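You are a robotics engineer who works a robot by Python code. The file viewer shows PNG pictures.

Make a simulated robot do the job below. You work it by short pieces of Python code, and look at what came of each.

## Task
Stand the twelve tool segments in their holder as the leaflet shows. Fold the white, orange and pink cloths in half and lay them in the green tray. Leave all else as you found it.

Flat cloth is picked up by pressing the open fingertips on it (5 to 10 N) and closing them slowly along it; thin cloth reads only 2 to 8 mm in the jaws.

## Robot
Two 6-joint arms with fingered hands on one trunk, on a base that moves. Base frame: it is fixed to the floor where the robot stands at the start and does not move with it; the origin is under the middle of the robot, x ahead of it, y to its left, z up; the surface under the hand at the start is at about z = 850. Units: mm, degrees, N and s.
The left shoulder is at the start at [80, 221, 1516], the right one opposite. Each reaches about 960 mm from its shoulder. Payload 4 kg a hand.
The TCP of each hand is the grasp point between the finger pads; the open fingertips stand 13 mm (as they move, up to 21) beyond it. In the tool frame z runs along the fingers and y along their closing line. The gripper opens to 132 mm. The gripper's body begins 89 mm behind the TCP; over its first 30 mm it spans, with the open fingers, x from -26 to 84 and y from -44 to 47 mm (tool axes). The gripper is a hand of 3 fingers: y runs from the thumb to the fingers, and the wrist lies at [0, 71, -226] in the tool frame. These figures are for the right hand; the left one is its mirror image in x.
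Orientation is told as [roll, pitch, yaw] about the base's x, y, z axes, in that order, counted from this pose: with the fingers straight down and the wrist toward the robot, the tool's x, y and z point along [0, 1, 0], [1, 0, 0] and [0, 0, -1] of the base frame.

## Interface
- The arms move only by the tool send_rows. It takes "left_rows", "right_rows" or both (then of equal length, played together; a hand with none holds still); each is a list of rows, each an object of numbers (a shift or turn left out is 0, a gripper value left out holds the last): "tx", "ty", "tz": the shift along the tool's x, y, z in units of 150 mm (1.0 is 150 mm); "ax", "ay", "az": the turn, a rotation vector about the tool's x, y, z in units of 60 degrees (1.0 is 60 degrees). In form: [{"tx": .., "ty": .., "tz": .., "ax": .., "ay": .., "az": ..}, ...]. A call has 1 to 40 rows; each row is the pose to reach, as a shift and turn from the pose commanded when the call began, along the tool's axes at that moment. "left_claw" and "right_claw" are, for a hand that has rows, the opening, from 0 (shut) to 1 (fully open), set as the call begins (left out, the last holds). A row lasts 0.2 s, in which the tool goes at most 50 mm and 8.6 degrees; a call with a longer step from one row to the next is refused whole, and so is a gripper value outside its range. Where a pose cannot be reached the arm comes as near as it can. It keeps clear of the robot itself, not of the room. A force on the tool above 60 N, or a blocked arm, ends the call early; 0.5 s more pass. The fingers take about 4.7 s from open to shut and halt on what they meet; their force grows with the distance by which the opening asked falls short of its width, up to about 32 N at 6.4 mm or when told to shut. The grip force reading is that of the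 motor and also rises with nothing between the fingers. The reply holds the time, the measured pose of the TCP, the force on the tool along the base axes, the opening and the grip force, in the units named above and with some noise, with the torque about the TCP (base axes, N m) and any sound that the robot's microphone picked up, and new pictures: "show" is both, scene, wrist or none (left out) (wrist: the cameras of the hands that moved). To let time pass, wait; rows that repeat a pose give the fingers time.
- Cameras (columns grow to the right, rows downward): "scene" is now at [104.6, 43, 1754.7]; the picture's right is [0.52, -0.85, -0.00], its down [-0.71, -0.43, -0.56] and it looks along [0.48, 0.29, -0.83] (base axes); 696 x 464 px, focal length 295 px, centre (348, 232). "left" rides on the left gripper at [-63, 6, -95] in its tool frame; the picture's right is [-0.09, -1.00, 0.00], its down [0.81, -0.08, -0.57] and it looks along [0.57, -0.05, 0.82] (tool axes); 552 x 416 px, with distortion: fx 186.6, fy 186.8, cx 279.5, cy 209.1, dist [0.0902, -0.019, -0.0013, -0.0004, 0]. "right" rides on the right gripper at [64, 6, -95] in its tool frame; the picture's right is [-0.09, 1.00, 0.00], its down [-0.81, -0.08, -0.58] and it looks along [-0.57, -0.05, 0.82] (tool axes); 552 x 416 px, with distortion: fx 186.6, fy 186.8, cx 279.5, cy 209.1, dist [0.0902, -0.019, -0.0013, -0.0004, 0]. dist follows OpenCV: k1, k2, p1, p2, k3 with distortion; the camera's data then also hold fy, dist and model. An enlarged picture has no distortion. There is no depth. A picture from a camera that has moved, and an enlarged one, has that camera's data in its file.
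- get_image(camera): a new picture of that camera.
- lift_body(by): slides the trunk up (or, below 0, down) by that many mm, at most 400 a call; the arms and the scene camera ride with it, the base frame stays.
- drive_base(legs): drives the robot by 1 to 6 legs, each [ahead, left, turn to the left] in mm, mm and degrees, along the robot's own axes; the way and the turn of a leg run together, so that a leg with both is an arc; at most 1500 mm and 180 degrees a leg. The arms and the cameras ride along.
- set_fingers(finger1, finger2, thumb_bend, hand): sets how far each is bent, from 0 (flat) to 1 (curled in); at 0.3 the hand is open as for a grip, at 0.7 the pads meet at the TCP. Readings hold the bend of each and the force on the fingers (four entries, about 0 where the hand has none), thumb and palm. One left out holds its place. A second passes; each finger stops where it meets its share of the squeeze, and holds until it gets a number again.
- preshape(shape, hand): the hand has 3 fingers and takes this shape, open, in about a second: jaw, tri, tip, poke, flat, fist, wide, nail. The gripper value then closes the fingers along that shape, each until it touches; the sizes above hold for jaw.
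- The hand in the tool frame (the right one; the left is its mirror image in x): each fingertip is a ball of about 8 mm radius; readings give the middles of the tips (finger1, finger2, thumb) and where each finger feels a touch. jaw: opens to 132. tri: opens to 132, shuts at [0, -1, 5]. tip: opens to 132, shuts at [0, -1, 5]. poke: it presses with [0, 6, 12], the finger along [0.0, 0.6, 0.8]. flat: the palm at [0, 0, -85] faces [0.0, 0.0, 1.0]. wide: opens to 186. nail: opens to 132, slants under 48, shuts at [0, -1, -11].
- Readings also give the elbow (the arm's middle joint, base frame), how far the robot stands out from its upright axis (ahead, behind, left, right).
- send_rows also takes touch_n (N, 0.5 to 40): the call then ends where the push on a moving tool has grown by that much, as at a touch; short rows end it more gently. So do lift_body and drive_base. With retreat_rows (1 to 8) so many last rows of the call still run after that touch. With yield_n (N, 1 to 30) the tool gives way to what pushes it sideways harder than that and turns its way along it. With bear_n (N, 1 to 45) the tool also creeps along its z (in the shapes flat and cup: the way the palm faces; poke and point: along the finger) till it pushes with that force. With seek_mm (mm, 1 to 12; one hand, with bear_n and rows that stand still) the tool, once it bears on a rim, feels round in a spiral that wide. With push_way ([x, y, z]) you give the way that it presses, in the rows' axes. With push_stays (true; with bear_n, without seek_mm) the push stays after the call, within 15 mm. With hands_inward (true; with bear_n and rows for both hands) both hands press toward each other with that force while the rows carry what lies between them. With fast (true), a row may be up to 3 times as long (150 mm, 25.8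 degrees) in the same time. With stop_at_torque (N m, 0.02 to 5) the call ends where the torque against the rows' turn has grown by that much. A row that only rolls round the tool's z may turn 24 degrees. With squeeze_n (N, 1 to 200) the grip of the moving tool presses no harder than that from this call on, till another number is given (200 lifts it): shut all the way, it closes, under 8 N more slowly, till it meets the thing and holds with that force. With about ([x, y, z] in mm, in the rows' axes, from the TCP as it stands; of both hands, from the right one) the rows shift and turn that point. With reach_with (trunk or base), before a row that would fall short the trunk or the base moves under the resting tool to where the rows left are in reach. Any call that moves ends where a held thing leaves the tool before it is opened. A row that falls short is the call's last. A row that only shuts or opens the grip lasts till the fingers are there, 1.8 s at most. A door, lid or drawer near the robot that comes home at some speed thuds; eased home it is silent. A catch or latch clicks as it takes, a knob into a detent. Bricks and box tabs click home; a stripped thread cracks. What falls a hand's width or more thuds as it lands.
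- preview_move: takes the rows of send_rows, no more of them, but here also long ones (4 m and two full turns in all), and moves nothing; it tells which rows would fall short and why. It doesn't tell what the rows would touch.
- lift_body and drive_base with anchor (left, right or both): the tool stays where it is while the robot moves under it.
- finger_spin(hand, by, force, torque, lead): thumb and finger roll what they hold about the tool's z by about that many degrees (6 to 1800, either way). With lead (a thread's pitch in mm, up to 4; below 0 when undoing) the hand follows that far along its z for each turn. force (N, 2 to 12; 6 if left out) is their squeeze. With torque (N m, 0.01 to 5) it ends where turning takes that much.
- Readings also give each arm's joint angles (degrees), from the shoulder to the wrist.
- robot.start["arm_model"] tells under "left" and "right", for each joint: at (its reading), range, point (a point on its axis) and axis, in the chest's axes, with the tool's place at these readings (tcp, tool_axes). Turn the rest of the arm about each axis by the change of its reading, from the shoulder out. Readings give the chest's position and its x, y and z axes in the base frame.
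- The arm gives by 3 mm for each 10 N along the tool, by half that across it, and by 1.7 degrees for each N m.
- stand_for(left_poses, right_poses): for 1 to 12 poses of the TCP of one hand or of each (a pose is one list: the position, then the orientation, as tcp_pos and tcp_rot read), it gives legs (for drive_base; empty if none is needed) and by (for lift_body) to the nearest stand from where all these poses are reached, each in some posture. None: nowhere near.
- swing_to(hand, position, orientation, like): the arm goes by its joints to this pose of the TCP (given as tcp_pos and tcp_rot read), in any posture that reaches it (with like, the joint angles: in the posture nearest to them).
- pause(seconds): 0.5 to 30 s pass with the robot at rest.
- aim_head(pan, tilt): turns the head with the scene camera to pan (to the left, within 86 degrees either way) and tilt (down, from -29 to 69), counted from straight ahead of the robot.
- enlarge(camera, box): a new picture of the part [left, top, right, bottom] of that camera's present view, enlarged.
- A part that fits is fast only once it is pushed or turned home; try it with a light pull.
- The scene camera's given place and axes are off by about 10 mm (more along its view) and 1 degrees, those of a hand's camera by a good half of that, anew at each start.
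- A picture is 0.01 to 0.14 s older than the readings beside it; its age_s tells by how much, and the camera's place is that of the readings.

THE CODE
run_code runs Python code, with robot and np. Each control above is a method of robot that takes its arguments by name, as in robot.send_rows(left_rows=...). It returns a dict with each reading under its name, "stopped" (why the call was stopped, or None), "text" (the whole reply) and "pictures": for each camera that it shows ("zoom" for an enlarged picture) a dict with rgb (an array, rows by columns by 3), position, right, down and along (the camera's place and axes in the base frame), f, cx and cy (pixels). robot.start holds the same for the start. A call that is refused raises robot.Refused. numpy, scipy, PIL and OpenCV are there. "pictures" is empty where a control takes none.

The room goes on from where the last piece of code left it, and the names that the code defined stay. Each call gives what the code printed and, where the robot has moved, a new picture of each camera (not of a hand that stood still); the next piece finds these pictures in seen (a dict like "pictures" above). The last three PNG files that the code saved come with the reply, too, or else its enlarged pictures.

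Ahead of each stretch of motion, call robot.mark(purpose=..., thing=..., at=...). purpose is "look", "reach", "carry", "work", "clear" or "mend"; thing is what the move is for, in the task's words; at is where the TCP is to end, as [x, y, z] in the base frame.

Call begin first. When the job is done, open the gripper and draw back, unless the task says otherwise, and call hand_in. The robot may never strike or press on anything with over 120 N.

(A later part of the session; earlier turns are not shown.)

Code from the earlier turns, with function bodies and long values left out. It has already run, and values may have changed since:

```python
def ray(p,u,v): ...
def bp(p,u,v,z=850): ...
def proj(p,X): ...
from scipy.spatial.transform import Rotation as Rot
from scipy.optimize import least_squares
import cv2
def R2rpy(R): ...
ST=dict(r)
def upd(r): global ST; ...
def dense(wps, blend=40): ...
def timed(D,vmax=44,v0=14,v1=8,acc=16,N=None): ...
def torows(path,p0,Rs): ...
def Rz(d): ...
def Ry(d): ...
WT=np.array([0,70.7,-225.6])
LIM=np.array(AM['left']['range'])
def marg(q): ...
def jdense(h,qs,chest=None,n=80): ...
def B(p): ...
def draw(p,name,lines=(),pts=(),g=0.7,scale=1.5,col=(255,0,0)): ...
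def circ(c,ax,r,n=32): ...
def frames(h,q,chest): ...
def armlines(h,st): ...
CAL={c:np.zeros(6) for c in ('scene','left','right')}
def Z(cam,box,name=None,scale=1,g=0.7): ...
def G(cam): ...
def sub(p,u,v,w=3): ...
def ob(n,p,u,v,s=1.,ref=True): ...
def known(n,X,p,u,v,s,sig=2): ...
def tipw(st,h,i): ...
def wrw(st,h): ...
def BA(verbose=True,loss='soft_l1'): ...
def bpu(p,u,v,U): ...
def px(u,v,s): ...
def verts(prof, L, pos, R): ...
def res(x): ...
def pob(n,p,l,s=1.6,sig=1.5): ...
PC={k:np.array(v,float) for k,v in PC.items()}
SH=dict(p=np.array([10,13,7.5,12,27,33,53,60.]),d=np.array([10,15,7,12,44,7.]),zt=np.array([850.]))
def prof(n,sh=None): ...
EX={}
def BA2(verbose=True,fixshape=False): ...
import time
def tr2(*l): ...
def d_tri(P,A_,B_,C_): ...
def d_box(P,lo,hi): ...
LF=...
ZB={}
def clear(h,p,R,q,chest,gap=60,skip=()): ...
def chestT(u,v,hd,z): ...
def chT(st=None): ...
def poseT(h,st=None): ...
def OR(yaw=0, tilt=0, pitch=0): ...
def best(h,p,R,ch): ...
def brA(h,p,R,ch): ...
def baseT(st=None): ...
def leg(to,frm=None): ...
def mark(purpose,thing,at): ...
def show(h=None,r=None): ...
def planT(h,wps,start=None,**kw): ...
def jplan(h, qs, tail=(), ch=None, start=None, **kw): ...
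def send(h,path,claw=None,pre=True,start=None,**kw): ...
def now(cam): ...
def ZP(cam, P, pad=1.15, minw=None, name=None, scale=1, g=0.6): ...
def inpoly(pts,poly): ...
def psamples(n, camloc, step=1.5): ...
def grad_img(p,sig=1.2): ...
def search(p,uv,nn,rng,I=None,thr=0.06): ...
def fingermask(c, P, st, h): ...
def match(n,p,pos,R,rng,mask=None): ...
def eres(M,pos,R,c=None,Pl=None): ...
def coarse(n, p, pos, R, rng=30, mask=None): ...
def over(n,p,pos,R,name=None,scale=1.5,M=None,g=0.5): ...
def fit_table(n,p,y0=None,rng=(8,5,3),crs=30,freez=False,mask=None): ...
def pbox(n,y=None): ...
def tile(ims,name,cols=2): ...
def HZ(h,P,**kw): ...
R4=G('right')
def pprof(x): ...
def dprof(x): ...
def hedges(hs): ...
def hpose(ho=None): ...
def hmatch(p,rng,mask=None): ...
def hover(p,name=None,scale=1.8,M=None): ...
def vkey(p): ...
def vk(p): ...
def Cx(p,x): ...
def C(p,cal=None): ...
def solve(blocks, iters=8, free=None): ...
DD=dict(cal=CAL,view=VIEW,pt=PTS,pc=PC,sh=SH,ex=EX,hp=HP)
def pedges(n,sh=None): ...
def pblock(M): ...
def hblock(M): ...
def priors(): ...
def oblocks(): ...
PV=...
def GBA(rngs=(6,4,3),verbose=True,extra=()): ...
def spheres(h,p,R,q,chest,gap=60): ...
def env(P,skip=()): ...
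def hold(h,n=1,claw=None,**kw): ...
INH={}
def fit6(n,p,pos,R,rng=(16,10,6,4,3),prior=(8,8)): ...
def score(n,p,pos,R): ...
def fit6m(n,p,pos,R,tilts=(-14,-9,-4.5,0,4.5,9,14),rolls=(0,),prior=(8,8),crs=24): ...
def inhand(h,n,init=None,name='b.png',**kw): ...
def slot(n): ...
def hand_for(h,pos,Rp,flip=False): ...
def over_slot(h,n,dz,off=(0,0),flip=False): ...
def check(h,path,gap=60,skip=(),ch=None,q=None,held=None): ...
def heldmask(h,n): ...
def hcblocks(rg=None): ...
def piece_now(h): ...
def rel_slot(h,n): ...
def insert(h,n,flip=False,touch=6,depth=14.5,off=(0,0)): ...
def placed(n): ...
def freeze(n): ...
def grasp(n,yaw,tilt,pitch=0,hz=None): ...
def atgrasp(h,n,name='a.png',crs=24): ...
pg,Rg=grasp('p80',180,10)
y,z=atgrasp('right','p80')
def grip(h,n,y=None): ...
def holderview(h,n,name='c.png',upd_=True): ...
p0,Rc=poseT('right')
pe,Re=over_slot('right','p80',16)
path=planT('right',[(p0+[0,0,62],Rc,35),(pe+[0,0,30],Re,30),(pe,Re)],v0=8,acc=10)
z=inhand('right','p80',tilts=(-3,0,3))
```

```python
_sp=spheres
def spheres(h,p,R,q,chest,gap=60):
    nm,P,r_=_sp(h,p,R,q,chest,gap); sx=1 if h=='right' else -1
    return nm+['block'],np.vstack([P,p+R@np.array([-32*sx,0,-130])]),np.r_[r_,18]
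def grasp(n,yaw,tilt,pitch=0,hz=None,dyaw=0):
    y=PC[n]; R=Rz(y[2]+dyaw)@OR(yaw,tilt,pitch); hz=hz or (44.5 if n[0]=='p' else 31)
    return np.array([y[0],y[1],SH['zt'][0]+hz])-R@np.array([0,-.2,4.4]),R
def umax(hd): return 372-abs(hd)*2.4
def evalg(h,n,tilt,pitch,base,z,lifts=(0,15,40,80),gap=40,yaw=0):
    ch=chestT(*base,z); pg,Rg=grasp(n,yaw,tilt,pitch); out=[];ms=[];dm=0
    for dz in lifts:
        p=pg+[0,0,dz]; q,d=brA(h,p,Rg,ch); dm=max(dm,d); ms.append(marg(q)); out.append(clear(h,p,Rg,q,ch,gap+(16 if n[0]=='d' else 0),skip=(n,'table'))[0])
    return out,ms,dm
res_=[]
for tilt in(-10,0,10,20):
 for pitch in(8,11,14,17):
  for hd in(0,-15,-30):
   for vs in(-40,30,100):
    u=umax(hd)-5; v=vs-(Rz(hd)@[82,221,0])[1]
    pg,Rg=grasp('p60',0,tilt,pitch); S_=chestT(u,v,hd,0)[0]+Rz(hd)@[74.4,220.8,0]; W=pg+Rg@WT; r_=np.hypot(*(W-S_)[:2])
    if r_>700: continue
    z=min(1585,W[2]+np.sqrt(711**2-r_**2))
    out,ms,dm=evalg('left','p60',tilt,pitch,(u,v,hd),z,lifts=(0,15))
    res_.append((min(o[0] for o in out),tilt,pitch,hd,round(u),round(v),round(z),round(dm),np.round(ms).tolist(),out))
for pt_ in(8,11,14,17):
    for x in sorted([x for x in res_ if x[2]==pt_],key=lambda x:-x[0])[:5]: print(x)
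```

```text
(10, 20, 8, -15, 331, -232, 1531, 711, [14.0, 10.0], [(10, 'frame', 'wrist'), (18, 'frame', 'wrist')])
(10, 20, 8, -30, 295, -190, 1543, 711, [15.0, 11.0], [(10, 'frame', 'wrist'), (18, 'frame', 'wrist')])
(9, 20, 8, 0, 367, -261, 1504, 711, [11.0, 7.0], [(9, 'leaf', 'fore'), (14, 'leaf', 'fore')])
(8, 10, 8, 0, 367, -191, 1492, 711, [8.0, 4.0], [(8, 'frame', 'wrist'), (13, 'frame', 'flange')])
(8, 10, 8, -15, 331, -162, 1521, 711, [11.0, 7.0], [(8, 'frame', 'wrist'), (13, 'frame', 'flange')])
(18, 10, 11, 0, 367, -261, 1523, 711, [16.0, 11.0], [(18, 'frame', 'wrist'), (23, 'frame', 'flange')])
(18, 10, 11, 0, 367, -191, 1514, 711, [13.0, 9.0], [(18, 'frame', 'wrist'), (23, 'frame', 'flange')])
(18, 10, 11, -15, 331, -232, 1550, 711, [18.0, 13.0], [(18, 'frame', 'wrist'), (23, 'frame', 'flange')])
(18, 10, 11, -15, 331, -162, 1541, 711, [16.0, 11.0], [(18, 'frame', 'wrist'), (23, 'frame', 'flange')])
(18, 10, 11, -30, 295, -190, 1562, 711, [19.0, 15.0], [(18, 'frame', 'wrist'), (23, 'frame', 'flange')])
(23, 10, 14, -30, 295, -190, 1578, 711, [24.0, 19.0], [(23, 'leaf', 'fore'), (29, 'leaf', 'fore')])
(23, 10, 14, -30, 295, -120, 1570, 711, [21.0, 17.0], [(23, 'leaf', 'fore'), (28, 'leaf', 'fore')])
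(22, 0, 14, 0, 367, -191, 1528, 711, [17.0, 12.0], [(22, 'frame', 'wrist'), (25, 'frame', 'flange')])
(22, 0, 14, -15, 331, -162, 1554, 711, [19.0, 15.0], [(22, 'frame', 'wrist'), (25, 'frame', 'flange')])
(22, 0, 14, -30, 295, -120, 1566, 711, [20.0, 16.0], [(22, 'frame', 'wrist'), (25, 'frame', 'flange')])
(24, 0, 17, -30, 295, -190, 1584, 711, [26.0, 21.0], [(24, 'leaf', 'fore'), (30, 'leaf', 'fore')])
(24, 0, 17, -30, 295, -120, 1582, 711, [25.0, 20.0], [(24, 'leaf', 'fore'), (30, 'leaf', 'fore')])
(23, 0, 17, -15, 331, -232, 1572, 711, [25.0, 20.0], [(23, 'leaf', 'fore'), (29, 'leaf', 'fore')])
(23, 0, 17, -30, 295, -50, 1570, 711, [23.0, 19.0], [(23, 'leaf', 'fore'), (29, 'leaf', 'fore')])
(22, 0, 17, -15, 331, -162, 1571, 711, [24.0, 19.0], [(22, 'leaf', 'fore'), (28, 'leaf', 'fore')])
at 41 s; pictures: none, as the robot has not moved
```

```python
placed('p80')
def placepose(n,h,yaw,tilt,pitch,dz=0):
    s_,R=slot(n); R=R@OR(yaw,tilt,pitch); return s_+[0,0,-11+dz+(44.5 if n[0]=='p' else 31)]-R[:,2]*4.4,R
for tilt,pitch in((0,14),(8,13)):
  for hd in(-10,-20,-30):
   for vs in(40,90,140):
    u=umax(hd)-5; v=vs-(Rz(hd)@[82,221,0])[1]
    pg,Rg=grasp('p60',0,tilt,pitch); S_=chestT(u,v,hd,0)[0]+Rz(hd)@[74.4,220.8,0]; W=pg+Rg@WT; r_=np.hypot(*(W-S_)[:2])
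    z=min(1585,W[2]+np.sqrt(711**2-r_**2))
    out,ms,dm=evalg('left','p60',tilt,pitch,(u,v,hd),z,lifts=(0,15)); ch=chestT(u,v,hd,z)
    pl_=[brA('left',*placepose('p60','left',0,tilt,pp_,dz),ch)[0] for pp_ in(0,pitch) for dz in(0,70)]
    print(tilt,pitch,hd,round(u),round(v),round(z),np.round(ms),out,[round(marg(q)) for q in pl_],pl_[0].round())
```

```text
0 14 -10 343 -163 1546 [18. 14.] [(22, 'frame', 'wrist'), (25, 'frame', 'flange')] [2, -8, 15, 5] [ -38.  -23.    0.  110.   32. -113.   55.]
0 14 -10 343 -113 1535 [17. 12.] [(20, 'frame', 'wrist'), (25, 'frame', 'flange')] [3, -6, 14, 3] [ -45.  -17.    0.  108.   35. -112.   63.]
0 14 -10 343 -63 1519 [15. 11.] [(19, 'frame', 'wrist'), (25, 'frame', 'flange')] [3, -6, 12, 1] [ -50.  -11.    0.  105.   37. -112.   70.]
0 14 -20 319 -140 1559 [20. 15.] [(22, 'frame', 'wrist'), (25, 'frame', 'flange')] [5, -5, 18, 8] [ -30.  -23.    0.  108.   32. -110.   55.]
0 14 -20 319 -90 1549 [18. 14.] [(20, 'frame', 'wrist'), (25, 'frame', 'flange')] [6, -3, 17, 6] [ -37.  -17.    0.  106.   35. -109.   63.]
0 14 -20 319 -40 1532 [17. 12.] [(19, 'frame', 'wrist'), (25, 'frame', 'flange')] [6, -3, 14, 4] [ -42.  -11.    0.  103.   37. -109.   70.]
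0 14 -30 295 -110 1565 [20. 15.] [(22, 'frame', 'wrist'), (25, 'frame', 'flange')] [6, -3, 20, 10] [ -21.  -24.    0.  108.   32. -109.   55.]
0 14 -30 295 -60 1555 [19. 14.] [(20, 'frame', 'wrist'), (25, 'frame', 'flange')] [8, -2, 18, 8] [ -28.  -18.    0.  105.   35. -107.   63.]
0 14 -30 295 -10 1539 [17. 13.] [(19, 'frame', 'wrist'), (25, 'frame', 'flange')] [7, -2, 16, 5] [ -33.  -11.    0.  103.   37. -108.   70.]
8 13 -10 343 -163 1544 [18. 13.] [(23, 'frame', 'wrist'), (28, 'frame', 'flange')] [-2, -12, 9, -2] [ -43.  -19.    0.  108.   31. -117.   63.]
8 13 -10 343 -113 1530 [16. 11.] [(22, 'frame', 'wrist'), (28, 'frame', 'flange')] [-2, -11, 7, -4] [ -49.  -13.    0.  105.   34. -117.   71.]
8 13 -10 343 -63 1508 [13.  9.] [(19, 'leaf', 'fore'), (25, 'leaf', 'fore')] [-2, -12, 4, -7] [ -53.   -6.    0.  103.   37. -117.   78.]
8 13 -20 319 -140 1557 [19. 14.] [(23, 'frame', 'wrist'), (28, 'frame', 'flange')] [1, -9, 12, 1] [ -34.  -19.    0.  106.   31. -114.   64.]
8 13 -20 319 -90 1543 [17. 12.] [(22, 'frame', 'wrist'), (28, 'frame', 'flange')] [1, -8, 10, -1] [ -40.  -13.    0.  103.   34. -114.   71.]
8 13 -20 319 -40 1522 [14. 10.] [(21, 'frame', 'wrist'), (27, 'leaf', 'fore')] [0, -9, 7, -4] [ -44.   -7.    0.  101.   36. -115.   77.]
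8 13 -30 295 -110 1563 [20. 15.] [(23, 'frame', 'wrist'), (28, 'frame', 'flange')] [3, -7, 13, 3] [ -25.  -20.    0.  105.   31. -112.   64.]
8 13 -30 295 -60 1549 [18. 13.] [(22, 'frame', 'wrist'), (28, 'frame', 'flange')] [3, -7, 11, 1] [ -31.  -14.    0.  102.   34. -112.   71.]
8 13 -30 295 -10 1529 [15. 11.] [(21, 'frame', 'wrist'), (28, 'frame', 'flange')] [2, -7, 8, -2] [ -35.   -7.    0.  100.   36. -113.   77.]
at 41 s; pictures: none, as the robot has not moved
```

```python
def descent(h,n,tilt,pitch,ch,gap,ztop=1190,held=False,dv=0):
    pg,Rg=grasp(n,0,tilt,pitch); yaw=PC[n][2]
    zs_=np.r_[pg[2],np.arange(pg[2]+25,ztop+20,25)]; us=np.arange(-150,25,8.); ps=np.arange(0,56,4.); us-=us[np.abs(us).argmin()]
    def ps_(i,a,b): return np.array([pg[0]+us[a],pg[1]+dv*i/len(zs_),zs_[i]]),Ry(-ps[b])@Rg
    cost=np.full((len(zs_),len(us),len(ps)),1e6); info={}
    for i in range(len(zs_)):
        for a in range(len(us)):
            for b in range(len(ps)):
                if i<2 and (abs(us[a])>1 or b>0): continue
                if ps[b]>i*9 or us[a]<-i*14-8: continue
                p,R=ps_(i,a,b); q,d=brA(h,p,R,ch); m=marg(q)
                if d>716 or m<3: continue
                c=clear(h,p,R,q,ch,gap,skip=(n,'table')+tuple(k for k in PC if PC[k][0]<900))[0]; info[i,a,b]=(c,round(m),round(d))
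                cost[i,a,b]=100*np.exp(-c[0]/9)+20*np.exp(-m/4)
    acc=cost[0]; back=[]
    A_,B_=np.meshgrid(us,ps,indexing='ij'); tr=((A_[:,:,None,None]-A_)/12)**2+((B_[:,:,None,None]-B_)/5)**2
    for i in range(1,len(zs_)):
        t=(acc[None,None]+tr).reshape(len(us),len(ps),-1); back.append(t.argmin(-1)); acc=cost[i]+t.min(-1)
    a,b=np.unravel_index(acc.argmin(),acc.shape); o=[(len(zs_)-1,a,b)]
    for i in range(len(zs_)-2,-1,-1): a,b=np.unravel_index(back[i][a,b],acc.shape); o.append((i,a,b))
    for k in o: print(round(zs_[k[0]]),us[k[1]],ps[k[2]],info.get(k))
    Zz=np.array([zs_[k[0]] for k in o]); U=np.array([us[k[1]] for k in o]); Pp=np.array([ps[k[2]] for k in o]); I=np.array([k[0] for k in o])
    for _ in range(1):
        U[1:-2]=(U[:-3]+2*U[1:-2]+U[2:-1])/4; Pp[1:-2]=(Pp[:-3]+2*Pp[1:-2]+Pp[2:-1])/4
    return [(np.array([pg[0]+u,pg[1]+dv*i/len(zs_),z]),Ry(-b)@Rg) for u,z,b,i in zip(U,Zz,Pp,I)]
BA_=(319,-150,-20); chA=chestT(*BA_,1557)
t0=time.time(); WD=descent('left','p60',5,13,chA,38); print(time.time()-t0)
Qs=check('left',WD,38,skip=('table',),ch=chA,q=brA('left',*WD[0],chA)[0]); print(Qs[0].round())
```

```text
1199 16.0 52.0 ((47, 'wall', 'tip'), 16, 448)
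1174 16.0 48.0 ((45, 'wall', 'tip'), 15, 464)
1149 16.0 44.0 ((36, 'leaf', 'finger'), 13, 481)
1124 16.0 40.0 ((26, 'leaf', 'finger'), 12, 499)
1099 16.0 36.0 ((17, 'frame', 'tip'), 12, 518)
1074 8.0 28.0 ((9, 'leaf', 'body'), 6, 540)
1049 16.0 24.0 ((7, 'frame', 'tip'), 7, 569)
1024 16.0 16.0 ((7, 'frame', 'finger'), 4, 604)
999 8.0 12.0 ((9, 'leaf', 'body'), 4, 622)
974 0.0 8.0 ((14, 'leaf', 'body'), 5, 641)
949 0.0 4.0 ((29, 'frame', 'finger'), 7, 668)
924 0.0 0.0 ((30, 'frame', 'flange'), 12, 696)
899 0.0 0.0 ((22, 'frame', 'wrist'), 19, 710)
1.8665962219238281
left n 13 dmax 710 margin 4.1 qend [ 13.  38.   0.  32.  -8. -96.  -6.] min [  10.    9.    0.   32.  -15. -111.   -8.] max [ 13.  38.   0. 115.  -8. -96.  -5.] maxstep 14.0
  clear [(6, 'p60', 'tip', 12), (8, 'leaf', 'body', 7), (9, 'frame', 'tip', 6), (35, 'wall', 'finger', 11), (43, 'stand', 'tip', 12), (57, 'd50', 'tip', 11), (208, 'p50', 'upper', 0)]
[ 10.   9.   0. 115. -15. -99.  -5.]
at 41 s; pictures: none, as the robot has not moved
```

```python
def bpv(p,u,v,V):
    o,d=ray(p,u,v); return o+d*(V-o[1])/d[1]
c=C(R4); print('apex',bpv(c,689/2,612/2,78).round(),'TL',bpv(c,650/2,672/2,157).round(),'foot',bp(c,615/2,430/2,853).round(),'wall',[bpv(c,u,v,V).round() for u,v,V in[(274,300,600)]])
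def sdist(h,p,R,q,ch,gap,skip,held=None):
    nm,P,r_=spheres(h,p,R,q,ch,gap); D=env(P,tuple(skip)+((held,) if held else ())); out=[d-r_ for d in D.values()]; o=np.min(out,0)
    if held:
        V=verts(prof(held),int(held[1:3]),p+R@INH[h][0],R@INH[h][1]); k=V.shape[1]; V=np.vstack([V[0],V[1],V.mean(0)])
        o=np.r_[o,np.min(list(env(V,tuple(skip)+(held,)).values()),0)+4]
    return o
def optpath(h,wps,ch,gap,skip=(),held=None,N=16,want=35,fixed=(0,),start=None,wsm=1.):
    D=dense(wps,40); P=timed(D,N=N,v0=44,v1=44); P=[(np.array(wps[0][0],float),wps[0][1])]+P
    free=list(range(1,N)); q=brA(h,*P[0],ch)[0]
    def ps(i,x): return P[i][0]+x[:3],Rot.from_rotvec(np.radians(x[3:])/3).as_matrix()@P[i][1]
    def node(i,x):
        p,R=ps(i,x); q,d=brA(h,p,R,ch); s_=sdist(h,p,R,q,ch,gap,skip,held); m=np.minimum(q-LIM[:,0],LIM[:,1]-q)[[0,1,4,5,6]]
        return np.r_[np.maximum(0,want-s_)**2/want*2.5,np.maximum(0,12-m)**2*.6,max(0,d-706)*3]
    DD['tp']={i:np.zeros(6) for i in range(N+1)}
    def sm(a,b,c,i):
        A_,B_,C_=ps(i-1,a),ps(i,b),ps(i+1,c)
        return np.r_[A_[0]-2*B_[0]+C_[0],3*np.degrees(cv2.Rodrigues(C_[1]@B_[1].T)[0]-cv2.Rodrigues(B_[1]@A_[1].T)[0]).ravel(),.12*(C_[0]-A_[0]),.4*np.degrees(cv2.Rodrigues(C_[1]@A_[1].T)[0]).ravel()]*wsm
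    X=np.zeros((N+1,6))
    def tot(X): return sum((node(i,X[i])**2).sum()+(sm(X[i-1],X[i],X[i+1],i)**2).sum() for i in free)
    lam=.3; c0=tot(X)
    for it in range(30):
        H=np.zeros((6*(N+1),)*2); g=np.zeros(6*(N+1))
        for i in free:
            r0=node(i,X[i]); J=np.array([(node(i,X[i]+.05*e)-r0)/.05 for e in np.eye(6)]).T; s_=slice(6*i,6*i+6); H[s_,s_]+=J.T@J; g[s_]+=J.T@r0
            y=X[i-1:i+2].ravel(); r0=sm(*y.reshape(3,6),i); J=np.array([(sm(*(y+.05*e).reshape(3,6),i)-r0)/.05 for e in np.eye(18)]).T; s_=slice(6*i-6,6*i+12); H[s_,s_]+=J.T@J; g[s_]+=J.T@r0
        s_=slice(6,6*N); ok=False
        for k in range(6):
            X2=X.copy(); X2[1:N]-=np.linalg.solve(H[s_,s_]+lam*np.eye(6*N-6),g[s_]).reshape(-1,6); c1=tot(X2)
            if c1<c0: ok=True; break
            lam*=4
        if not ok: break
        dn=c0-c1; X=X2; c0=c1; lam/=3
        if dn<.003*c0: break
    return [ps(i,X[i]) for i in range(N+1)]
def listing(h,W,ch,gap,skip=(),held=None):
    for p,R in W:
        q,d=brA(h,p,R,ch); print(p.round(),R2rpy(R).round(),'d',round(d),'m',round(marg(q)),clear(h,p,R,q,ch,gap,skip)[:2], '' if not held else round(sdist(h,p,R,q,ch,gap,skip,held)[-45:].min()-4))
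pg,Rg=grasp('p60',0,5,13); pa=pg+[0,0,30]
for nm,w in(('side',[(np.array([800,330,1020.]),OR(-40,0,30)),(np.array([1010,260,975.]),OR(-20,0,22)),(np.array([1025,100,960.]),OR(-16,0,18)),(np.array([1027,10,955.]),Ry(-3)@Rg),(pa,Rg)]),
            ('top',[(np.array([900,20,1220.]),OR(-70,0,45)),(np.array([1020,0,1130.]),OR(-70,0,25)),(np.array([1025,-10,1000.]),OR(-50,0,15)),(pa,Rg)])):
    t0=time.time(); W=optpath('left',w,chA,38,skip=('table','p60'),N=14); print(nm,time.time()-t0); listing('left',W,chA,38,('table',))
    if nm=='side': Wside=W
    else: Wtop=W
```

```text
apex [ 892.   78. 1054.] TL [ 924.  157. 1115.] foot [952.  74. 853.] wall [array([1062.,  600., 1049.])]
side 2.020407199859619
[ 800.  330. 1020.] [ 20. -23. -44.] d 483 m 24 [(142, 'leaf', 'finger'), (176, 'd60', 'tip')] 
[ 833.  320. 1007.] [ 16. -22. -42.] d 513 m 21 [(117, 'leaf', 'finger'), (161, 'd60', 'tip')] 
[865. 311. 995.] [ 12. -21. -39.] d 545 m 18 [(100, 'leaf', 'finger'), (130, 'p30', 'tip')] 
[896. 300. 984.] [  9. -20. -37.] d 577 m 16 [(88, 'leaf', 'cam'), (98, 'p30', 'tip')] 
[925. 288. 973.] [  6. -19. -35.] d 608 m 15 [(63, 'leaf', 'cam'), (71, 'p30', 'tip')] 
[951. 274. 964.] [  3. -17. -34.] d 636 m 15 [(43, 'leaf', 'cam'), (51, 'p30', 'tip')] 
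[974. 257. 955.] [  1. -16. -32.] d 659 m 15 [(31, 'leaf', 'cam'), (39, 'p30', 'tip')] 
[993. 236. 949.] [ -0. -16. -30.] d 676 m 15 [(28, 'leaf', 'cam'), (32, 'p30', 'tip')] 
[1007.  210.  944.] [ -1. -15. -29.] d 686 m 15 [(35, 'leaf', 'cam'), (38, 'p30', 'tip')] 
[1017.  181.  941.] [ -0. -14. -27.] d 690 m 15 [(37, 'frame', 'finger'), (40, 'leaf', 'flange')] 
[1024.  148.  939.] [  0. -14. -26.] d 690 m 14 [(33, 'frame', 'finger'), (38, 'leaf', 'body')] 
[1028.  112.  938.] [  1. -14. -24.] d 690 m 13 [(31, 'frame', 'finger'), (34, 'wall', 'finger')] 
[1030.   73.  936.] [  2. -13. -22.] d 689 m 11 [(27, 'stand', 'finger'), (30, 'd50', 'tip')] 
[1029.   30.  933.] [  4. -13. -19.] d 689 m 10 [(16, 'p60', 'tip'), (30, 'd50', 'tip')] 
[1027.  -14.  929.] [  5. -13. -16.] d 693 m 10 [(12, 'p60', 'tip'), (32, 'frame', 'flange')] 
top 1.3630304336547852
[ 900.   20. 1220.] [ 43. -14. -76.] d 336 m 5 [(87, 'leaf', 'tip'), (119, 'stand', 'tip')] 
[ 929.    9. 1189.] [ 38.  -9. -82.] d 381 m 9 [(56, 'leaf', 'tip'), (98, 'stand', 'tip')] 
[ 956.   -2. 1161.] [ 31.  -5. -87.] d 429 m 11 [(38, 'leaf', 'tip'), (92, 'stand', 'tip')] 
[ 980.  -14. 1135.] [ 23.  -2. -91.] d 480 m 11 [(41, 'leaf', 'finger'), (90, 'frame', 'tip')] 
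[1002.  -26. 1109.] [ 16.   0. -94.] d 531 m 11 [(51, 'leaf', 'finger'), (64, 'frame', 'tip')] 
[1019.  -36. 1084.] [  9.   2. -95.] d 580 m 11 [(37, 'leaf', 'cam'), (47, 'frame', 'tip')] 
[1031.  -44. 1058.] [  5.   3. -95.] d 621 m 12 [(29, 'leaf', 'cam'), (35, 'frame', 'tip')] 
[1036.  -51. 1031.] [  3.   4. -92.] d 650 m 13 [(23, 'leaf', 'cam'), (28, 'frame', 'finger')] 
[1035.  -53. 1004.] [  5.   4. -86.] d 664 m 14 [(21, 'leaf', 'cam'), (25, 'frame', 'finger')] 
[1030.  -52.  982.] [  9.   3. -78.] d 670 m 14 [(25, 'frame', 'block'), (27, 'leaf', 'cam')] 
[1027.  -48.  965.] [ 11.   0. -68.] d 676 m 13 [(31, 'frame', 'finger'), (35, 'leaf', 'cam')] 
[1026.  -41.  952.] [ 11.  -3. -57.] d 683 m 12 [(26, 'p60', 'tip'), (33, 'frame', 'finger')] 
[1026.  -33.  942.] [ 10.  -7. -44.] d 689 m 11 [(17, 'p60', 'tip'), (34, 'frame', 'finger')] 
[1027.  -24.  935.] [  8. -10. -31.] d 692 m 10 [(13, 'p60', 'tip'), (35, 'frame', 'finger')] 
[1027.  -14.  929.] [  5. -13. -16.] d 693 m 10 [(12, 'p60', 'tip'), (32, 'frame', 'flange')]
at 41 s; pictures: none, as the robot has not moved
```

```python
def send2(pl,pr,cl=None,cr=None,**kw):
    n=max(len(pl),len(pr)); pl=pl+[pl[-1]]*(n-len(pl)); pr=pr+[pr[-1]]*(n-len(pr))
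    a=dict(left_rows=torows(pl,*poseT('left')),right_rows=torows(pr,*poseT('right')))
    pv=robot.preview_move(**a)
    if 'every row is in reach' not in pv['text']: print(pv['text'][:600]); raise RuntimeError('preview')
    if cl is not None: a['left_claw']=float(cl)
    if cr is not None: a['right_claw']=float(cr)
    r=upd(robot.send_rows(**a,**kw)); show(); return r
def qof(h,p,R,ch=None): return brA(h,p,R,ch or chT())[0]
def jd(h,start,qs,ch=None):
    ch=ch or chT(); return jdense(h,[qof(h,*start,ch)]+list(qs),ch)
def drive_check(to,z=None,gaps=(40,40),held=None,n=10,frm=None):
    l=leg(to,frm); u0,v0,h0=frm or baseT(); worst={}; c0,A0=chT(); ub,vb,hb=baseT()
    for t in np.linspace(0,1,n+1):
        th=np.radians(l[2]*t); D=np.array(l[:2])*t
        if abs(th)>1e-4: D=np.array([[np.sin(th),-(1-np.cos(th))],[1-np.cos(th),np.sin(th)]])/th@D
        P=np.array([u0,v0,0])+Rz(h0)@np.r_[D,0]; Rr=Rz(h0+np.degrees(th)-hb); dz=np.array([0,0,0 if z is None else z-c0[2]])
        f=lambda X:P+Rr@(X-[ub,vb,0])+dz
        for h,g in zip(('left','right'),gaps):
            p,R=poseT(h); hd_=held[1] if held and held[0]==h else None
            if hd_:
                V=verts(prof(hd_),int(hd_[1:3]),f(p+R@INH[h][0]),Rr@R@INH[h][1]).reshape(-1,3)
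                for k,d in env(V,(hd_,)).items():
                    if ('held',k) not in worst or d.min()<worst['held',k][0]: worst['held',k]=(round(d.min()),'held',k,round(t,1))
            for d,k,nm in clear(h,f(p),Rr@R,np.array(ST[h+'_joint angles']),(f(c0),Rr@A0),g)[:3]:
                if (h,k) not in worst or d<worst[h,k][0]: worst[h,k]=(d,h,k,nm,round(t,1))
        if P[0]>umax(h0+np.degrees(th))+3: print('  column near table',P.round(),t)
    w=sorted(worst.values(),key=lambda x:x[0])[:5]; print('drive',np.round(l),w); return l,w[0][0]
p0,Rc=poseT('right'); up=(p0+[0,-10,55],Rc)
qP=np.array([35,-22,0,128,-8,-78,-112.])
D=dense([(p0,Rc),up])+jd('right',up,[qof('right',p0+[-10,-60,110],Rc),qP])[1:]
pr=[(p0,Rc)]*4+timed(D,v0=10); check('right',pr,38); print(pr[-1][0])
qL=qof('left',*Wside[0],chA); pl=timed(jd('left',poseT('left'),[qL]),N=len(pr)); check('left',pl,132); print(pl[-1][0],qL.round())
mark('clear','punch 80',pr[-1][0])
r=send2(pl,pr,cl=0.29,cr=0.38)
l,m=drive_check(BA_,z=1557)
```

```text
right n 18 dmax 486 margin 18.1 qend [  35.  -22.    0.  128.   -8.  -78. -112.] min [ -64.  -22.    0.  107.  -35.  -91. -112.] max [ 35. -13.   0. 129.  -8. -78. -92.] maxstep 10.0
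  clear [(8, 'p80', 'tip', 0), (21, 'holder', 'tip', 0), (40, 'table', 'tip', 0), (92, 'tray', 'finger', 0), (119, 'p50', 'tip', 0), (143, 'leaf', 'tip', 9), (183, 'stand', 'tip', 11)]
[ 774.33632463 -589.50089616  993.37996505]
left n 18 dmax 483 margin 21.8 qend [ 64.  -2.   0. 108. -19. -91. -80.] min [ 52. -15.   0. 108. -19. -91. -80.] max [ 64.  -2.   0. 125.  -0. -80. -75.] maxstep 1.0
  clear [(90, 'table', 'tip', 13), (153, 'holder', 'tip', 0), (217, 'p50', 'cam', 0), (238, 'p40', 'tip', 0), (244, 'p80', 'fore', 6)]
[366.26637755 294.390391   977.76839706] [ 64.  -2.   0. 108. -19. -91. -80.]
t 45.8 stopped None base [ 309.8 -383.9   20. ] chestz 1515.7
left [365.9 294.5 978.3] z [ 0.381  0.323 -0.867] y [ 0.922 -0.064  0.381] F [-0.4 -0.6 -0.2] M [ 0.1  -0.05  0.01] gap 37.7 grip 0.0 q [ 64.  -2.   0. 108. -19. -91. -80.]
right [ 774.1 -588.8  991.5] z [ 0.28   0.42  -0.863] y [-0.308  0.891  0.334] F [-0.2  0.1  0.2] M [ 0.02 -0.03 -0.03] gap 50.0 grip 0.1 q [  35.  -22.    0.  128.   -8.  -78. -112.]
drive [  9. 239. -40.] [(131, 'right', 'tray', 'tip', np.float64(0.0)), (145, 'left', 'leaf', 'finger', np.float64(1.0)), (146, 'left', 'table', 'tip', np.float64(0.0)), (160, 'right', 'table', 'tip', np.float64(0.0)), (174, 'left', 'd60', 'tip', np.float64(1.0))]
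at 46 s; pictures: scene, right, left
```

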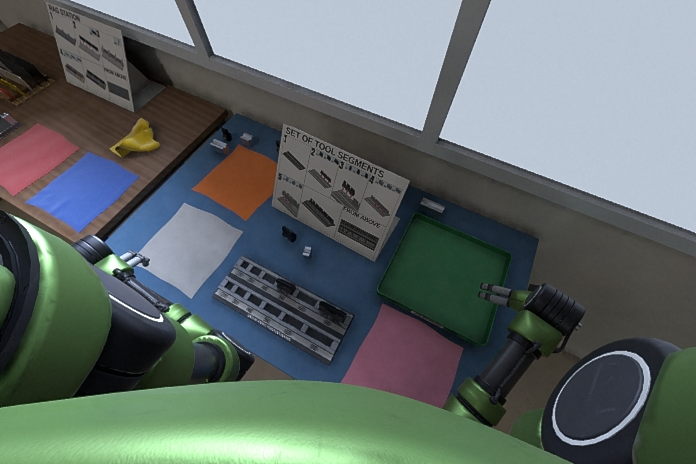

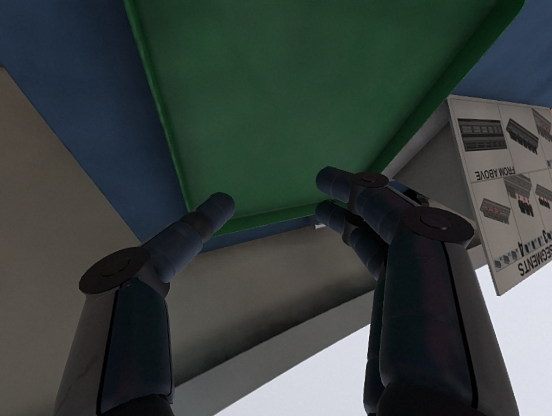

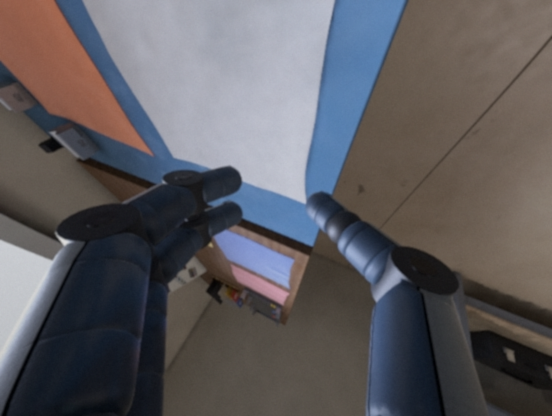

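```python
def addviews(cam,names,name=None,crs=30,add=True,maxe=.8):
    ims=[]
    for n in names:
        c=now(cam); P=pbox(n); uv=proj(c,P); H,W=c['rgb'].shape[:2]
        if ((P-c['position'])@c['along']).min()<30 or uv.min()<2 or uv[:,0].max()>W-2 or uv[:,1].max()>H-2: print(n,'out of view'); continue
        p=(ZP if cam=='scene' else HZ)(cam,P,pad=1.5,minw=60 if cam=='scene' else 50); y,M,e=fit_table(n,p,crs=crs,rng=(12,8,5,3),freez=cam!='scene')
        print(cam,n,y.round(1),'model',PC[n].round(1),round(e,2),len(M['I'])); ims.append(over(n,p,y[[0,1,3]],Rz(y[2]),scale=1))
        if add and e<maxe and len(M['I'])>60 and n not in ZB: PV.append((n,p))
    if name and ims: tile(ims,name,3 if len(ims)>4 else 2)
addviews('left',['d60','d40'])
mark('reach','punch 60',pg)
r=upd(robot.drive_base(legs=[l])); r=upd(robot.lift_body(by=41)); show()
r=upd(robot.aim_head(pan=38,tilt=58))
addviews('left',['d60','d40','p20','p30'],'a.png'); addviews('scene',['d60','d40','p20','p30','p40','d20'],'b.png')
```

```text
left d60 [890.2 489.4   3.  852.1] model [890.8 488.9   2.8] 0.33 218
d40 out of view
t 49.2 stopped None base [ 317.3 -147.1  -19.9] chestz 1556.7
left [ 796.1  334.4 1018.2] z [ 0.499  0.004 -0.867] y [ 0.666 -0.641  0.381] F [-0.4  0.6 -1.1] M [-0.05 -0.12 -0.05] gap 37.7 grip 0.1 q [ 64.  -2.   0. 108. -19. -90. -80.]
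right [ 542.8 -605.1 1031.6] z [ 0.484  0.143 -0.863] y [0.335 0.881 0.334] F [-0.1  0.5 -0.1] M [-0.04 -0.04 -0.08] gap 50.0 grip 0.1 q [  35.  -22.    0.  127.   -8.  -78. -112.]
left d60 [895.8 484.9  -0.9 846.5] model [890.8 488.9   2.8] 0.22 25
left d40 [973.4 417.6   0.2 851.7] model [975.3 417.9   0. ] 0.27 217
left p20 [953.3 507.3   0.8 851.1] model [954.2 506.5   0.7] 0.48 212
left p30 [1004.   275.2    9.4  851.2] model [1005.3  275.7    8.7] 0.31 253
scene d60 [885.4 489.5   2.8 850.4] model [890.8 488.9   2.8] 0.4 58
scene d40 [974.9 417.9   0.1 850.4] model [975.3 417.9   0. ] 0.22 221
scene p20 [967.  510.    7.8 850.4] model [954.2 506.5   0.7] 0.4 94
scene p30 [1004.6  275.7    9.3  850.4] model [1005.3  275.7    8.7] 0.29 262
scene p40 [700.1  34.3  -7.5 850.4] model [700.4  34.3  -7.8] 0.33 244
scene d20 [671.9 -55.9  16.2 850.4] model [672.2 -55.9  15.9] 0.17 150
at 51 s; pictures: scene, right, left, a.png
```

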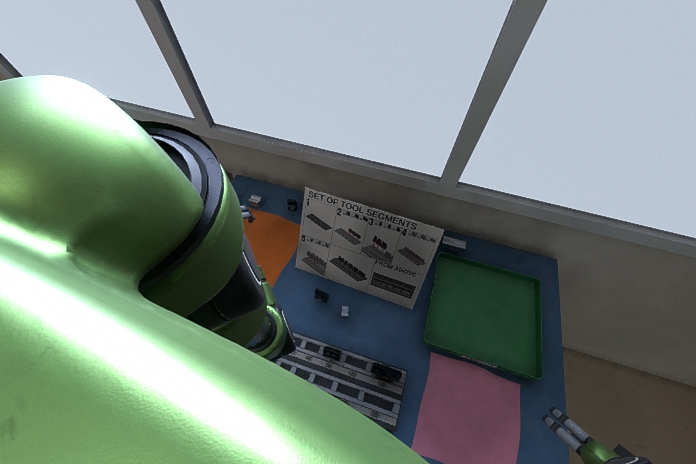

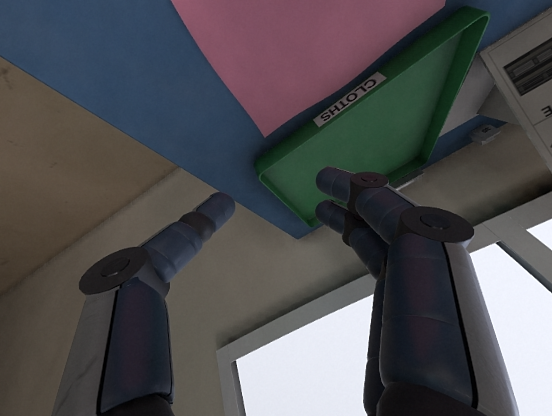

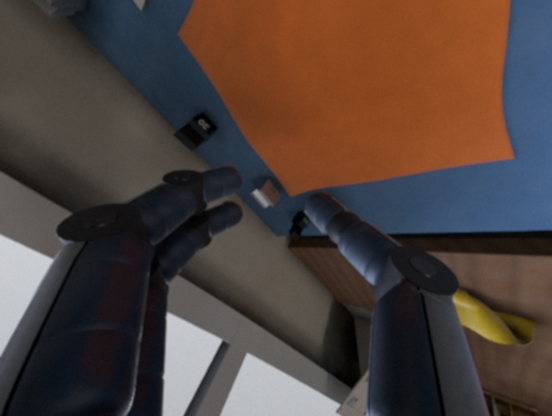

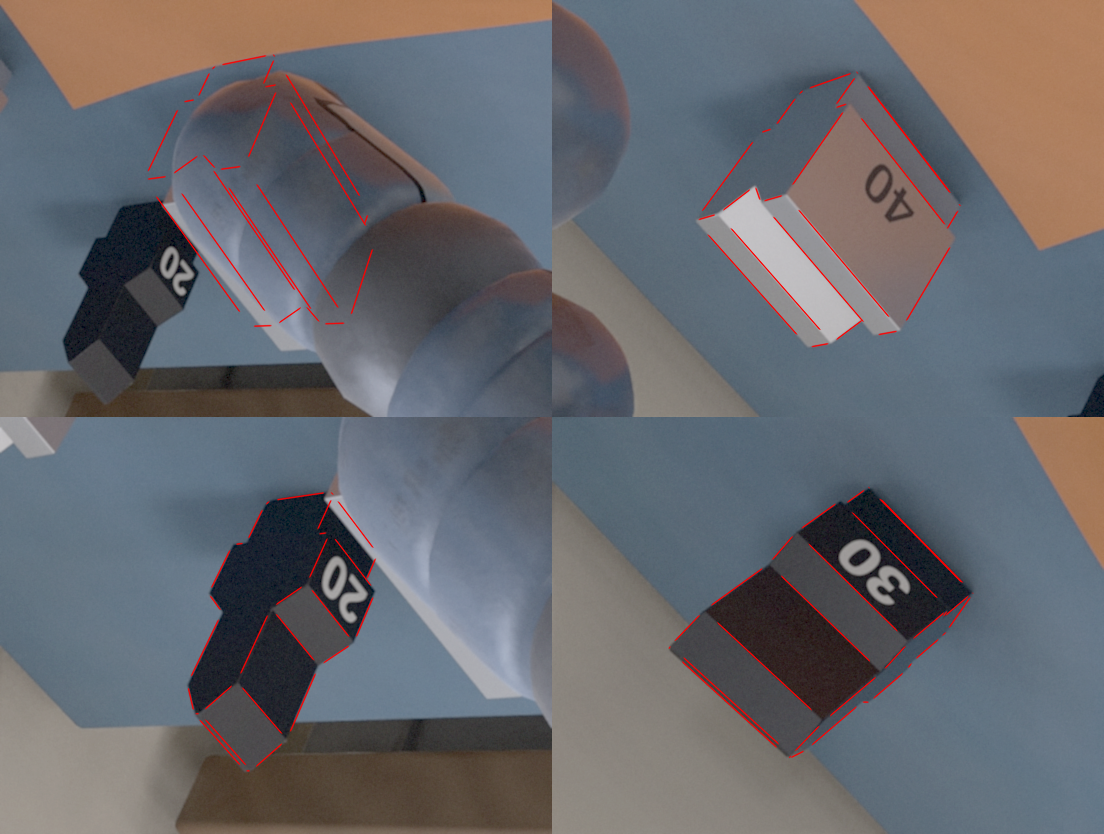

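```python
i=[k for k,e in enumerate(PV) if e[0]=='p20' and e[1]['cam']=='scene'][-1]; PV.pop(i)
def GB(rngs=(5,3),verbose=False):
    GBA(rngs=rngs,verbose=verbose,extra=[hcblocks])
    for c in CAL: print(c,CAL[c].round(2))
    print('zt',SH['zt'].round(2),'ho',EX['ho'].round(2),{k:v.round(1).tolist() for k,v in PC.items() if len(k)==3 and k not in ZB})
GB((12,6,3))
S5=G('scene'); zl=Z('scene',[285,175,455,288],'a.png',1.5,.8)
draw(C(zl),'a.png',[np.array([LF['BL'],LF['TL'],LF['TR'],LF['BR']])])
ch=chT(); pg,Rg=grasp('p60',0,5,13); pa=pg+[0,0,30]
W=optpath('left',[poseT('left')]+Wside[1:-1]+[(pa,Rg)],ch,38,skip=('table','p60'),N=14); listing('left',W+[(pg,Rg)],ch,38,('table',))
path=timed(dense(W,40),vmax=32,v1=7,acc=8); check('left',path,38,skip=('table',))
pv=robot.preview_move(left_rows=torows(path+[(pg,Rg)],*poseT('left'))); print(pv['text'][:300])
```

```text
scene [  2.82   4.15 -12.6   -0.27   0.38  -0.72]
left [ 2.19  1.38  7.15  0.41  0.12 -0.34]
right [ 3.21  0.1   1.68  0.03 -0.1  -0.03]
zt [851.06] ho [506.68 -61.1    0.73 869.82] {'p30': [1005.6, 275.8, 8.9], 'd60': [891.3, 489.2, 2.8], 'd40': [975.8, 418.1, 0.0], 'd20': [672.4, -55.8, 16.0], 'p40': [700.6, 34.4, -7.8], 'p20': [954.8, 506.9, 0.5], 'd80': [1032.2, -344.7, 0.6], 'd30': [1031.1, -143.0, -0.1], 'p60': [1028.0, -14.0, -16.3], 'd50': [1041.6, 74.9, -4.2]}
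[ 796.  334. 1019.] [ 20. -22. -44.] d 483 m 24 [(146, 'leaf', 'finger'), (175, 'd60', 'tip')] 
[ 830.  324. 1006.] [ 16. -22. -42.] d 513 m 21 [(121, 'leaf', 'finger'), (159, 'd60', 'tip')] 
[862. 314. 994.] [ 13. -21. -39.] d 545 m 18 [(103, 'leaf', 'finger'), (132, 'p30', 'tip')] 
[893. 303. 983.] [  9. -20. -37.] d 576 m 16 [(91, 'leaf', 'cam'), (100, 'p30', 'tip')] 
[922. 290. 972.] [  6. -19. -35.] d 607 m 15 [(65, 'leaf', 'cam'), (72, 'p30', 'tip')] 
[948. 276. 963.] [  4. -18. -34.] d 635 m 15 [(45, 'leaf', 'cam'), (51, 'p30', 'tip')] 
[972. 258. 955.] [  2. -17. -32.] d 658 m 15 [(32, 'leaf', 'cam'), (38, 'p30', 'tip')] 
[991. 237. 948.] [  0. -16. -30.] d 676 m 15 [(28, 'leaf', 'cam'), (33, 'p30', 'tip')] 
[1006.  212.  944.] [ -0. -15. -29.] d 685 m 16 [(35, 'leaf', 'cam'), (37, 'p30', 'tip')] 
[1016.  182.  941.] [ -0. -14. -27.] d 690 m 15 [(38, 'frame', 'finger'), (40, 'leaf', 'flange')] 
[1023.  149.  939.] [  0. -14. -26.] d 691 m 14 [(33, 'frame', 'finger'), (38, 'leaf', 'flange')] 
[1028.  113.  938.] [  1. -14. -24.] d 691 m 13 [(31, 'frame', 'finger'), (34, 'wall', 'finger')] 
[1030.   74.  936.] [  2. -13. -22.] d 690 m 11 [(27, 'stand', 'finger'), (31, 'd50', 'tip')] 
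[1029.   31.  933.] [  4. -13. -19.] d 691 m 10 [(16, 'p60', 'tip'), (30, 'd50', 'tip')] 
[1027.  -14.  930.] [  5. -13. -16.] d 694 m 11 [(12, 'p60', 'tip'), (32, 'frame', 'flange')] 
[1027.  -14.  900.] [  5. -13. -16.] d 712 m 19 [(6, 'p60', 'tip'), (22, 'frame', 'wrist')] 
left n 18 dmax 694 margin 10.4 qend [  13.   35.    0.   43.   -8. -104.   -7.] min [  13.    0.    0.   43.  -22. -105.  -78.] max [ 62.  35.   0. 105.  -8. -92.  -7.] maxstep 9.0
  clear [(12, 'p60', 'tip', 17), (25, 'stand', 'finger', 13), (27, 'leaf', 'cam', 7), (28, 'd50', 'tip', 14), (31, 'frame', 'finger', 12), (32, 'wall', 'finger', 13), (34, 'p30', 'tip', 8)]
every row is in reach
left fingertips at the last pose, as now bent (base frame): [[803.0, 677.0, 901.0], [793.0, 699.0, 903.0], [750.0, 665.0, 891.0]]
at 51 s; pictures: scene, a.png
```

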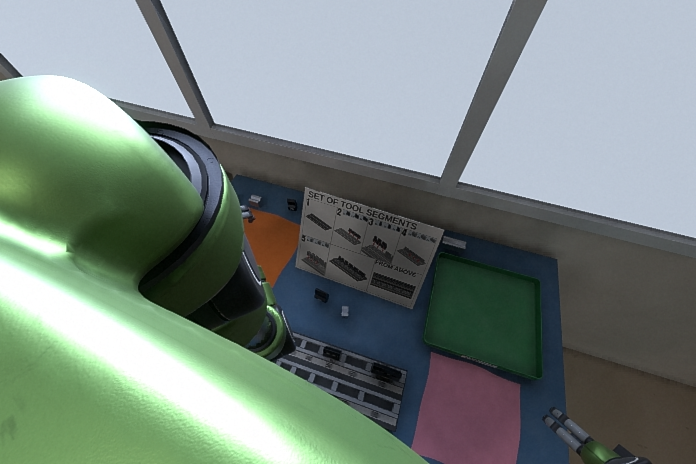

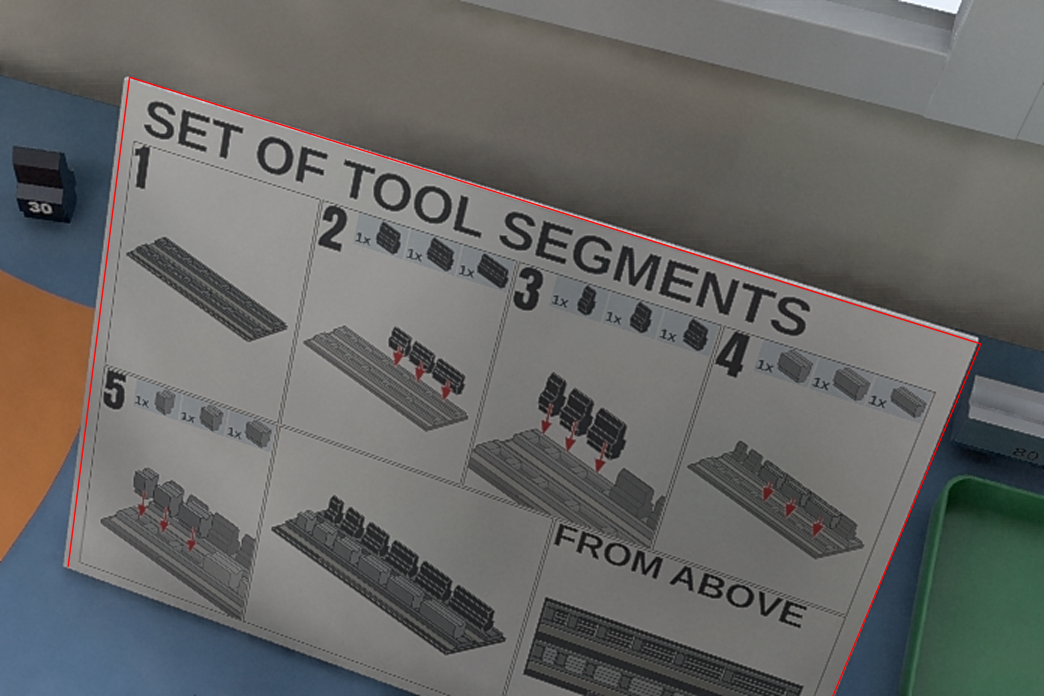

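```python
path=timed(dense(W,40),vmax=27,v1=7,acc=8)
r=send('left',path,claw=0.32)
print(qof('left',*poseT('left')).round(1),ST['left_joint angles'])
y,z=atgrasp('left','p60')
p,R=poseT('left'); print(clear('left',p,R,np.array(ST['left_joint angles']),chT(),42)[:6])
```

```text
t 55.2 stopped None base [ 317.3 -147.2  -19.9] chestz 1556.6
left [1026.9  -14.8  930.3] z [ 0.243  0.019 -0.97 ] y [ 0.934 -0.275  0.228] F [-0.2  0.3 -0.2] M [-0.09 -0.01 -0.03] gap 41.8 grip 0.0 q [  13.   34.    0.   45.   -8. -105.   -7.]
[  12.8   34.3    0.    44.9   -8.3 -104.9   -7.4] [12.8, 34.4, 0.0, 44.7, -8.3, -104.8, -7.4]
seen [1027.7  -12.8  -16.4  851.1] was [1028.   -14.   -16.3] e 0.5 grip point in tool [-0.8 -7.6 33.9] tips [[-12.4, 29.0, 4.6], [12.2, 29.3, 4.6], [-0.5, -29.7, 3.7]]
[(14, 'p60', 'tip'), (33, 'frame', 'flange'), (35, 'wall', 'finger'), (40, 'leaf', 'fore'), (60, 'd50', 'tip'), (60, 'table', 'tip')]
at 55 s; pictures: scene, left, a.png
```

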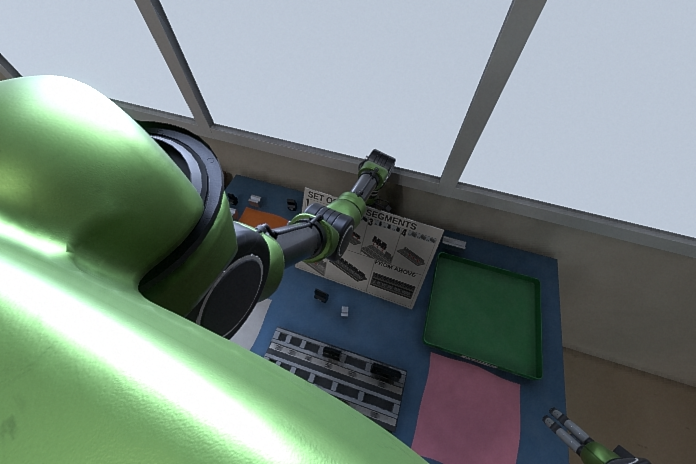

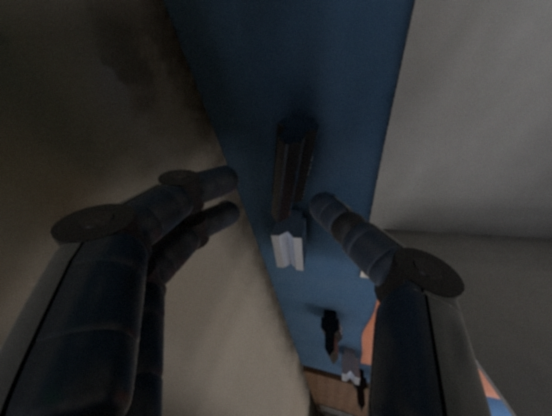

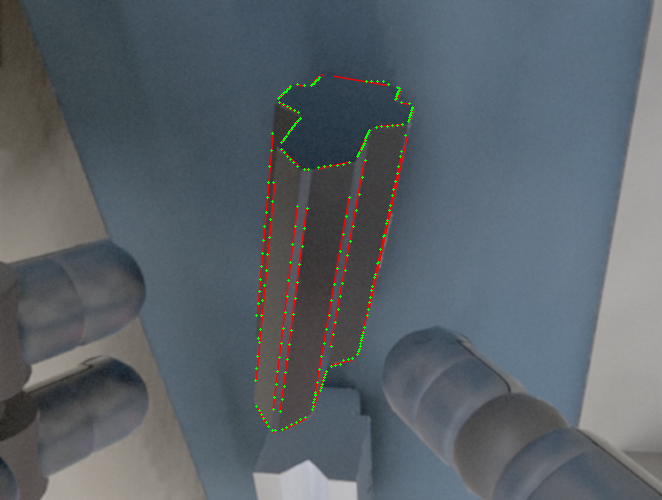

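```python
PV.append(('p60',z)); addviews('left',['d50','p30']); GB((8,4,3))
pg,Rg=grasp('p60',0,5,13,hz=45)
path=planT('left',[(pg,Rg)],vmax=10,v0=8,v1=5); check('left',path,42,skip=('table',))
r=send('left',path)
y,z=atgrasp('left','p60',name=None); PV.append(('p60',z))
p,R=poseT('left'); e=R.T@(y[[0,1,3]]+[0,0,45]-p); assert abs(e[1])<2 and abs(e[0])<4 and abs(e[2]-4.4)<2.5
freeze('p60')
z=grip('left','p60',y)
```

```text
left d50 [1041.3   75.8   -4.1  850.8] model [1041.6   74.9   -4.2] 0.19 185
left p30 [1004.6  278.3    9.3  850.1] model [1005.6  275.8    8.9] 0.27 255
scene [  2.89   4.15 -12.48  -0.28   0.37  -0.75]
left [ 2.17  1.    6.53  0.39  0.16 -0.32]
right [ 3.27  0.09  1.76  0.03 -0.07 -0.05]
zt [851.06] ho [506.48 -61.2    0.77 869.75] {'p30': [1004.9, 275.8, 9.0], 'd60': [890.5, 489.1, 2.8], 'd40': [975.0, 418.1, 0.1], 'd20': [672.1, -55.8, 16.0], 'p40': [700.3, 34.4, -7.8], 'p20': [954.0, 506.8, 0.5], 'd80': [1032.0, -344.4, 0.7], 'd30': [1030.9, -142.9, -0.1], 'p60': [1027.8, -13.8, -16.3], 'd50': [1041.3, 74.8, -4.2]}
left n 4 dmax 710 margin 11.9 qend [ 13.  38.   0.  32.  -8. -97.  -6.] min [  13.   35.    0.   32.   -8. -103.   -7.] max [ 13.  38.   0.  42.  -8. -97.  -6.] maxstep 4.0
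  clear [(8, 'p60', 'tip', 3), (23, 'frame', 'wrist', 3), (28, 'leaf', 'fore', 3), (35, 'wall', 'finger', 0), (42, 'stand', 'tip', 3), (57, 'd50', 'tip', 0)]
t 56.9 stopped None base [ 317.3 -147.2  -19.9] chestz 1556.6
left [1026.9  -13.6  900.1] z [ 0.241  0.02  -0.97 ] y [ 0.934 -0.275  0.227] F [-0.5  1.  -0.2] M [-0.19 -0.09 -0.02] gap 41.8 grip 0.2 q [ 13.  38.   0.  32.  -8. -96.  -6.]
seen [1027.4  -13.3  -16.4  851.1] was [1027.8  -13.8  -16.3] e 0.41 grip point in tool [ 0.1 -0.6  4.5] tips [[-12.4, 29.0, 4.6], [12.2, 29.3, 4.6], [-0.5, -29.7, 3.7]]
t 59.9 stopped None base [ 317.3 -147.2  -19.9] chestz 1556.6
left [1027.   -14.4  899.7] z [ 0.24   0.02  -0.971] y [ 0.935 -0.275  0.225] F [-0.4  0.6 -2. ] M [-0.05 -0.12 -0.02] gap 12.9 grip 32.4 q [ 13.  38.   0.  32.  -8. -97.  -6.]
  >> left_touch: [[-10.9, 6.1, 3.0], [11.6, 6.0, 4.0], [0.0, -8.1, 2.5]]
  tips [[-11.9, 11.2, 5.0], [11.3, 10.8, 4.6], [0.1, -13.8, 1.8]] ff [13.8, 13.8, 0.0, 0.0, 27.6, 0.1]
piece [1027.3  -13.4  851. ] rot(u,v,z) [ -0.18  -0.6  -16.19] e 0.27 189 [158, 158, 158, 66, 57, 56, 46] | in tool [ -3.1 -11.   47.4] [-122.6 -123.2  -18.8]
at 60 s; pictures: scene, left, a.png
```

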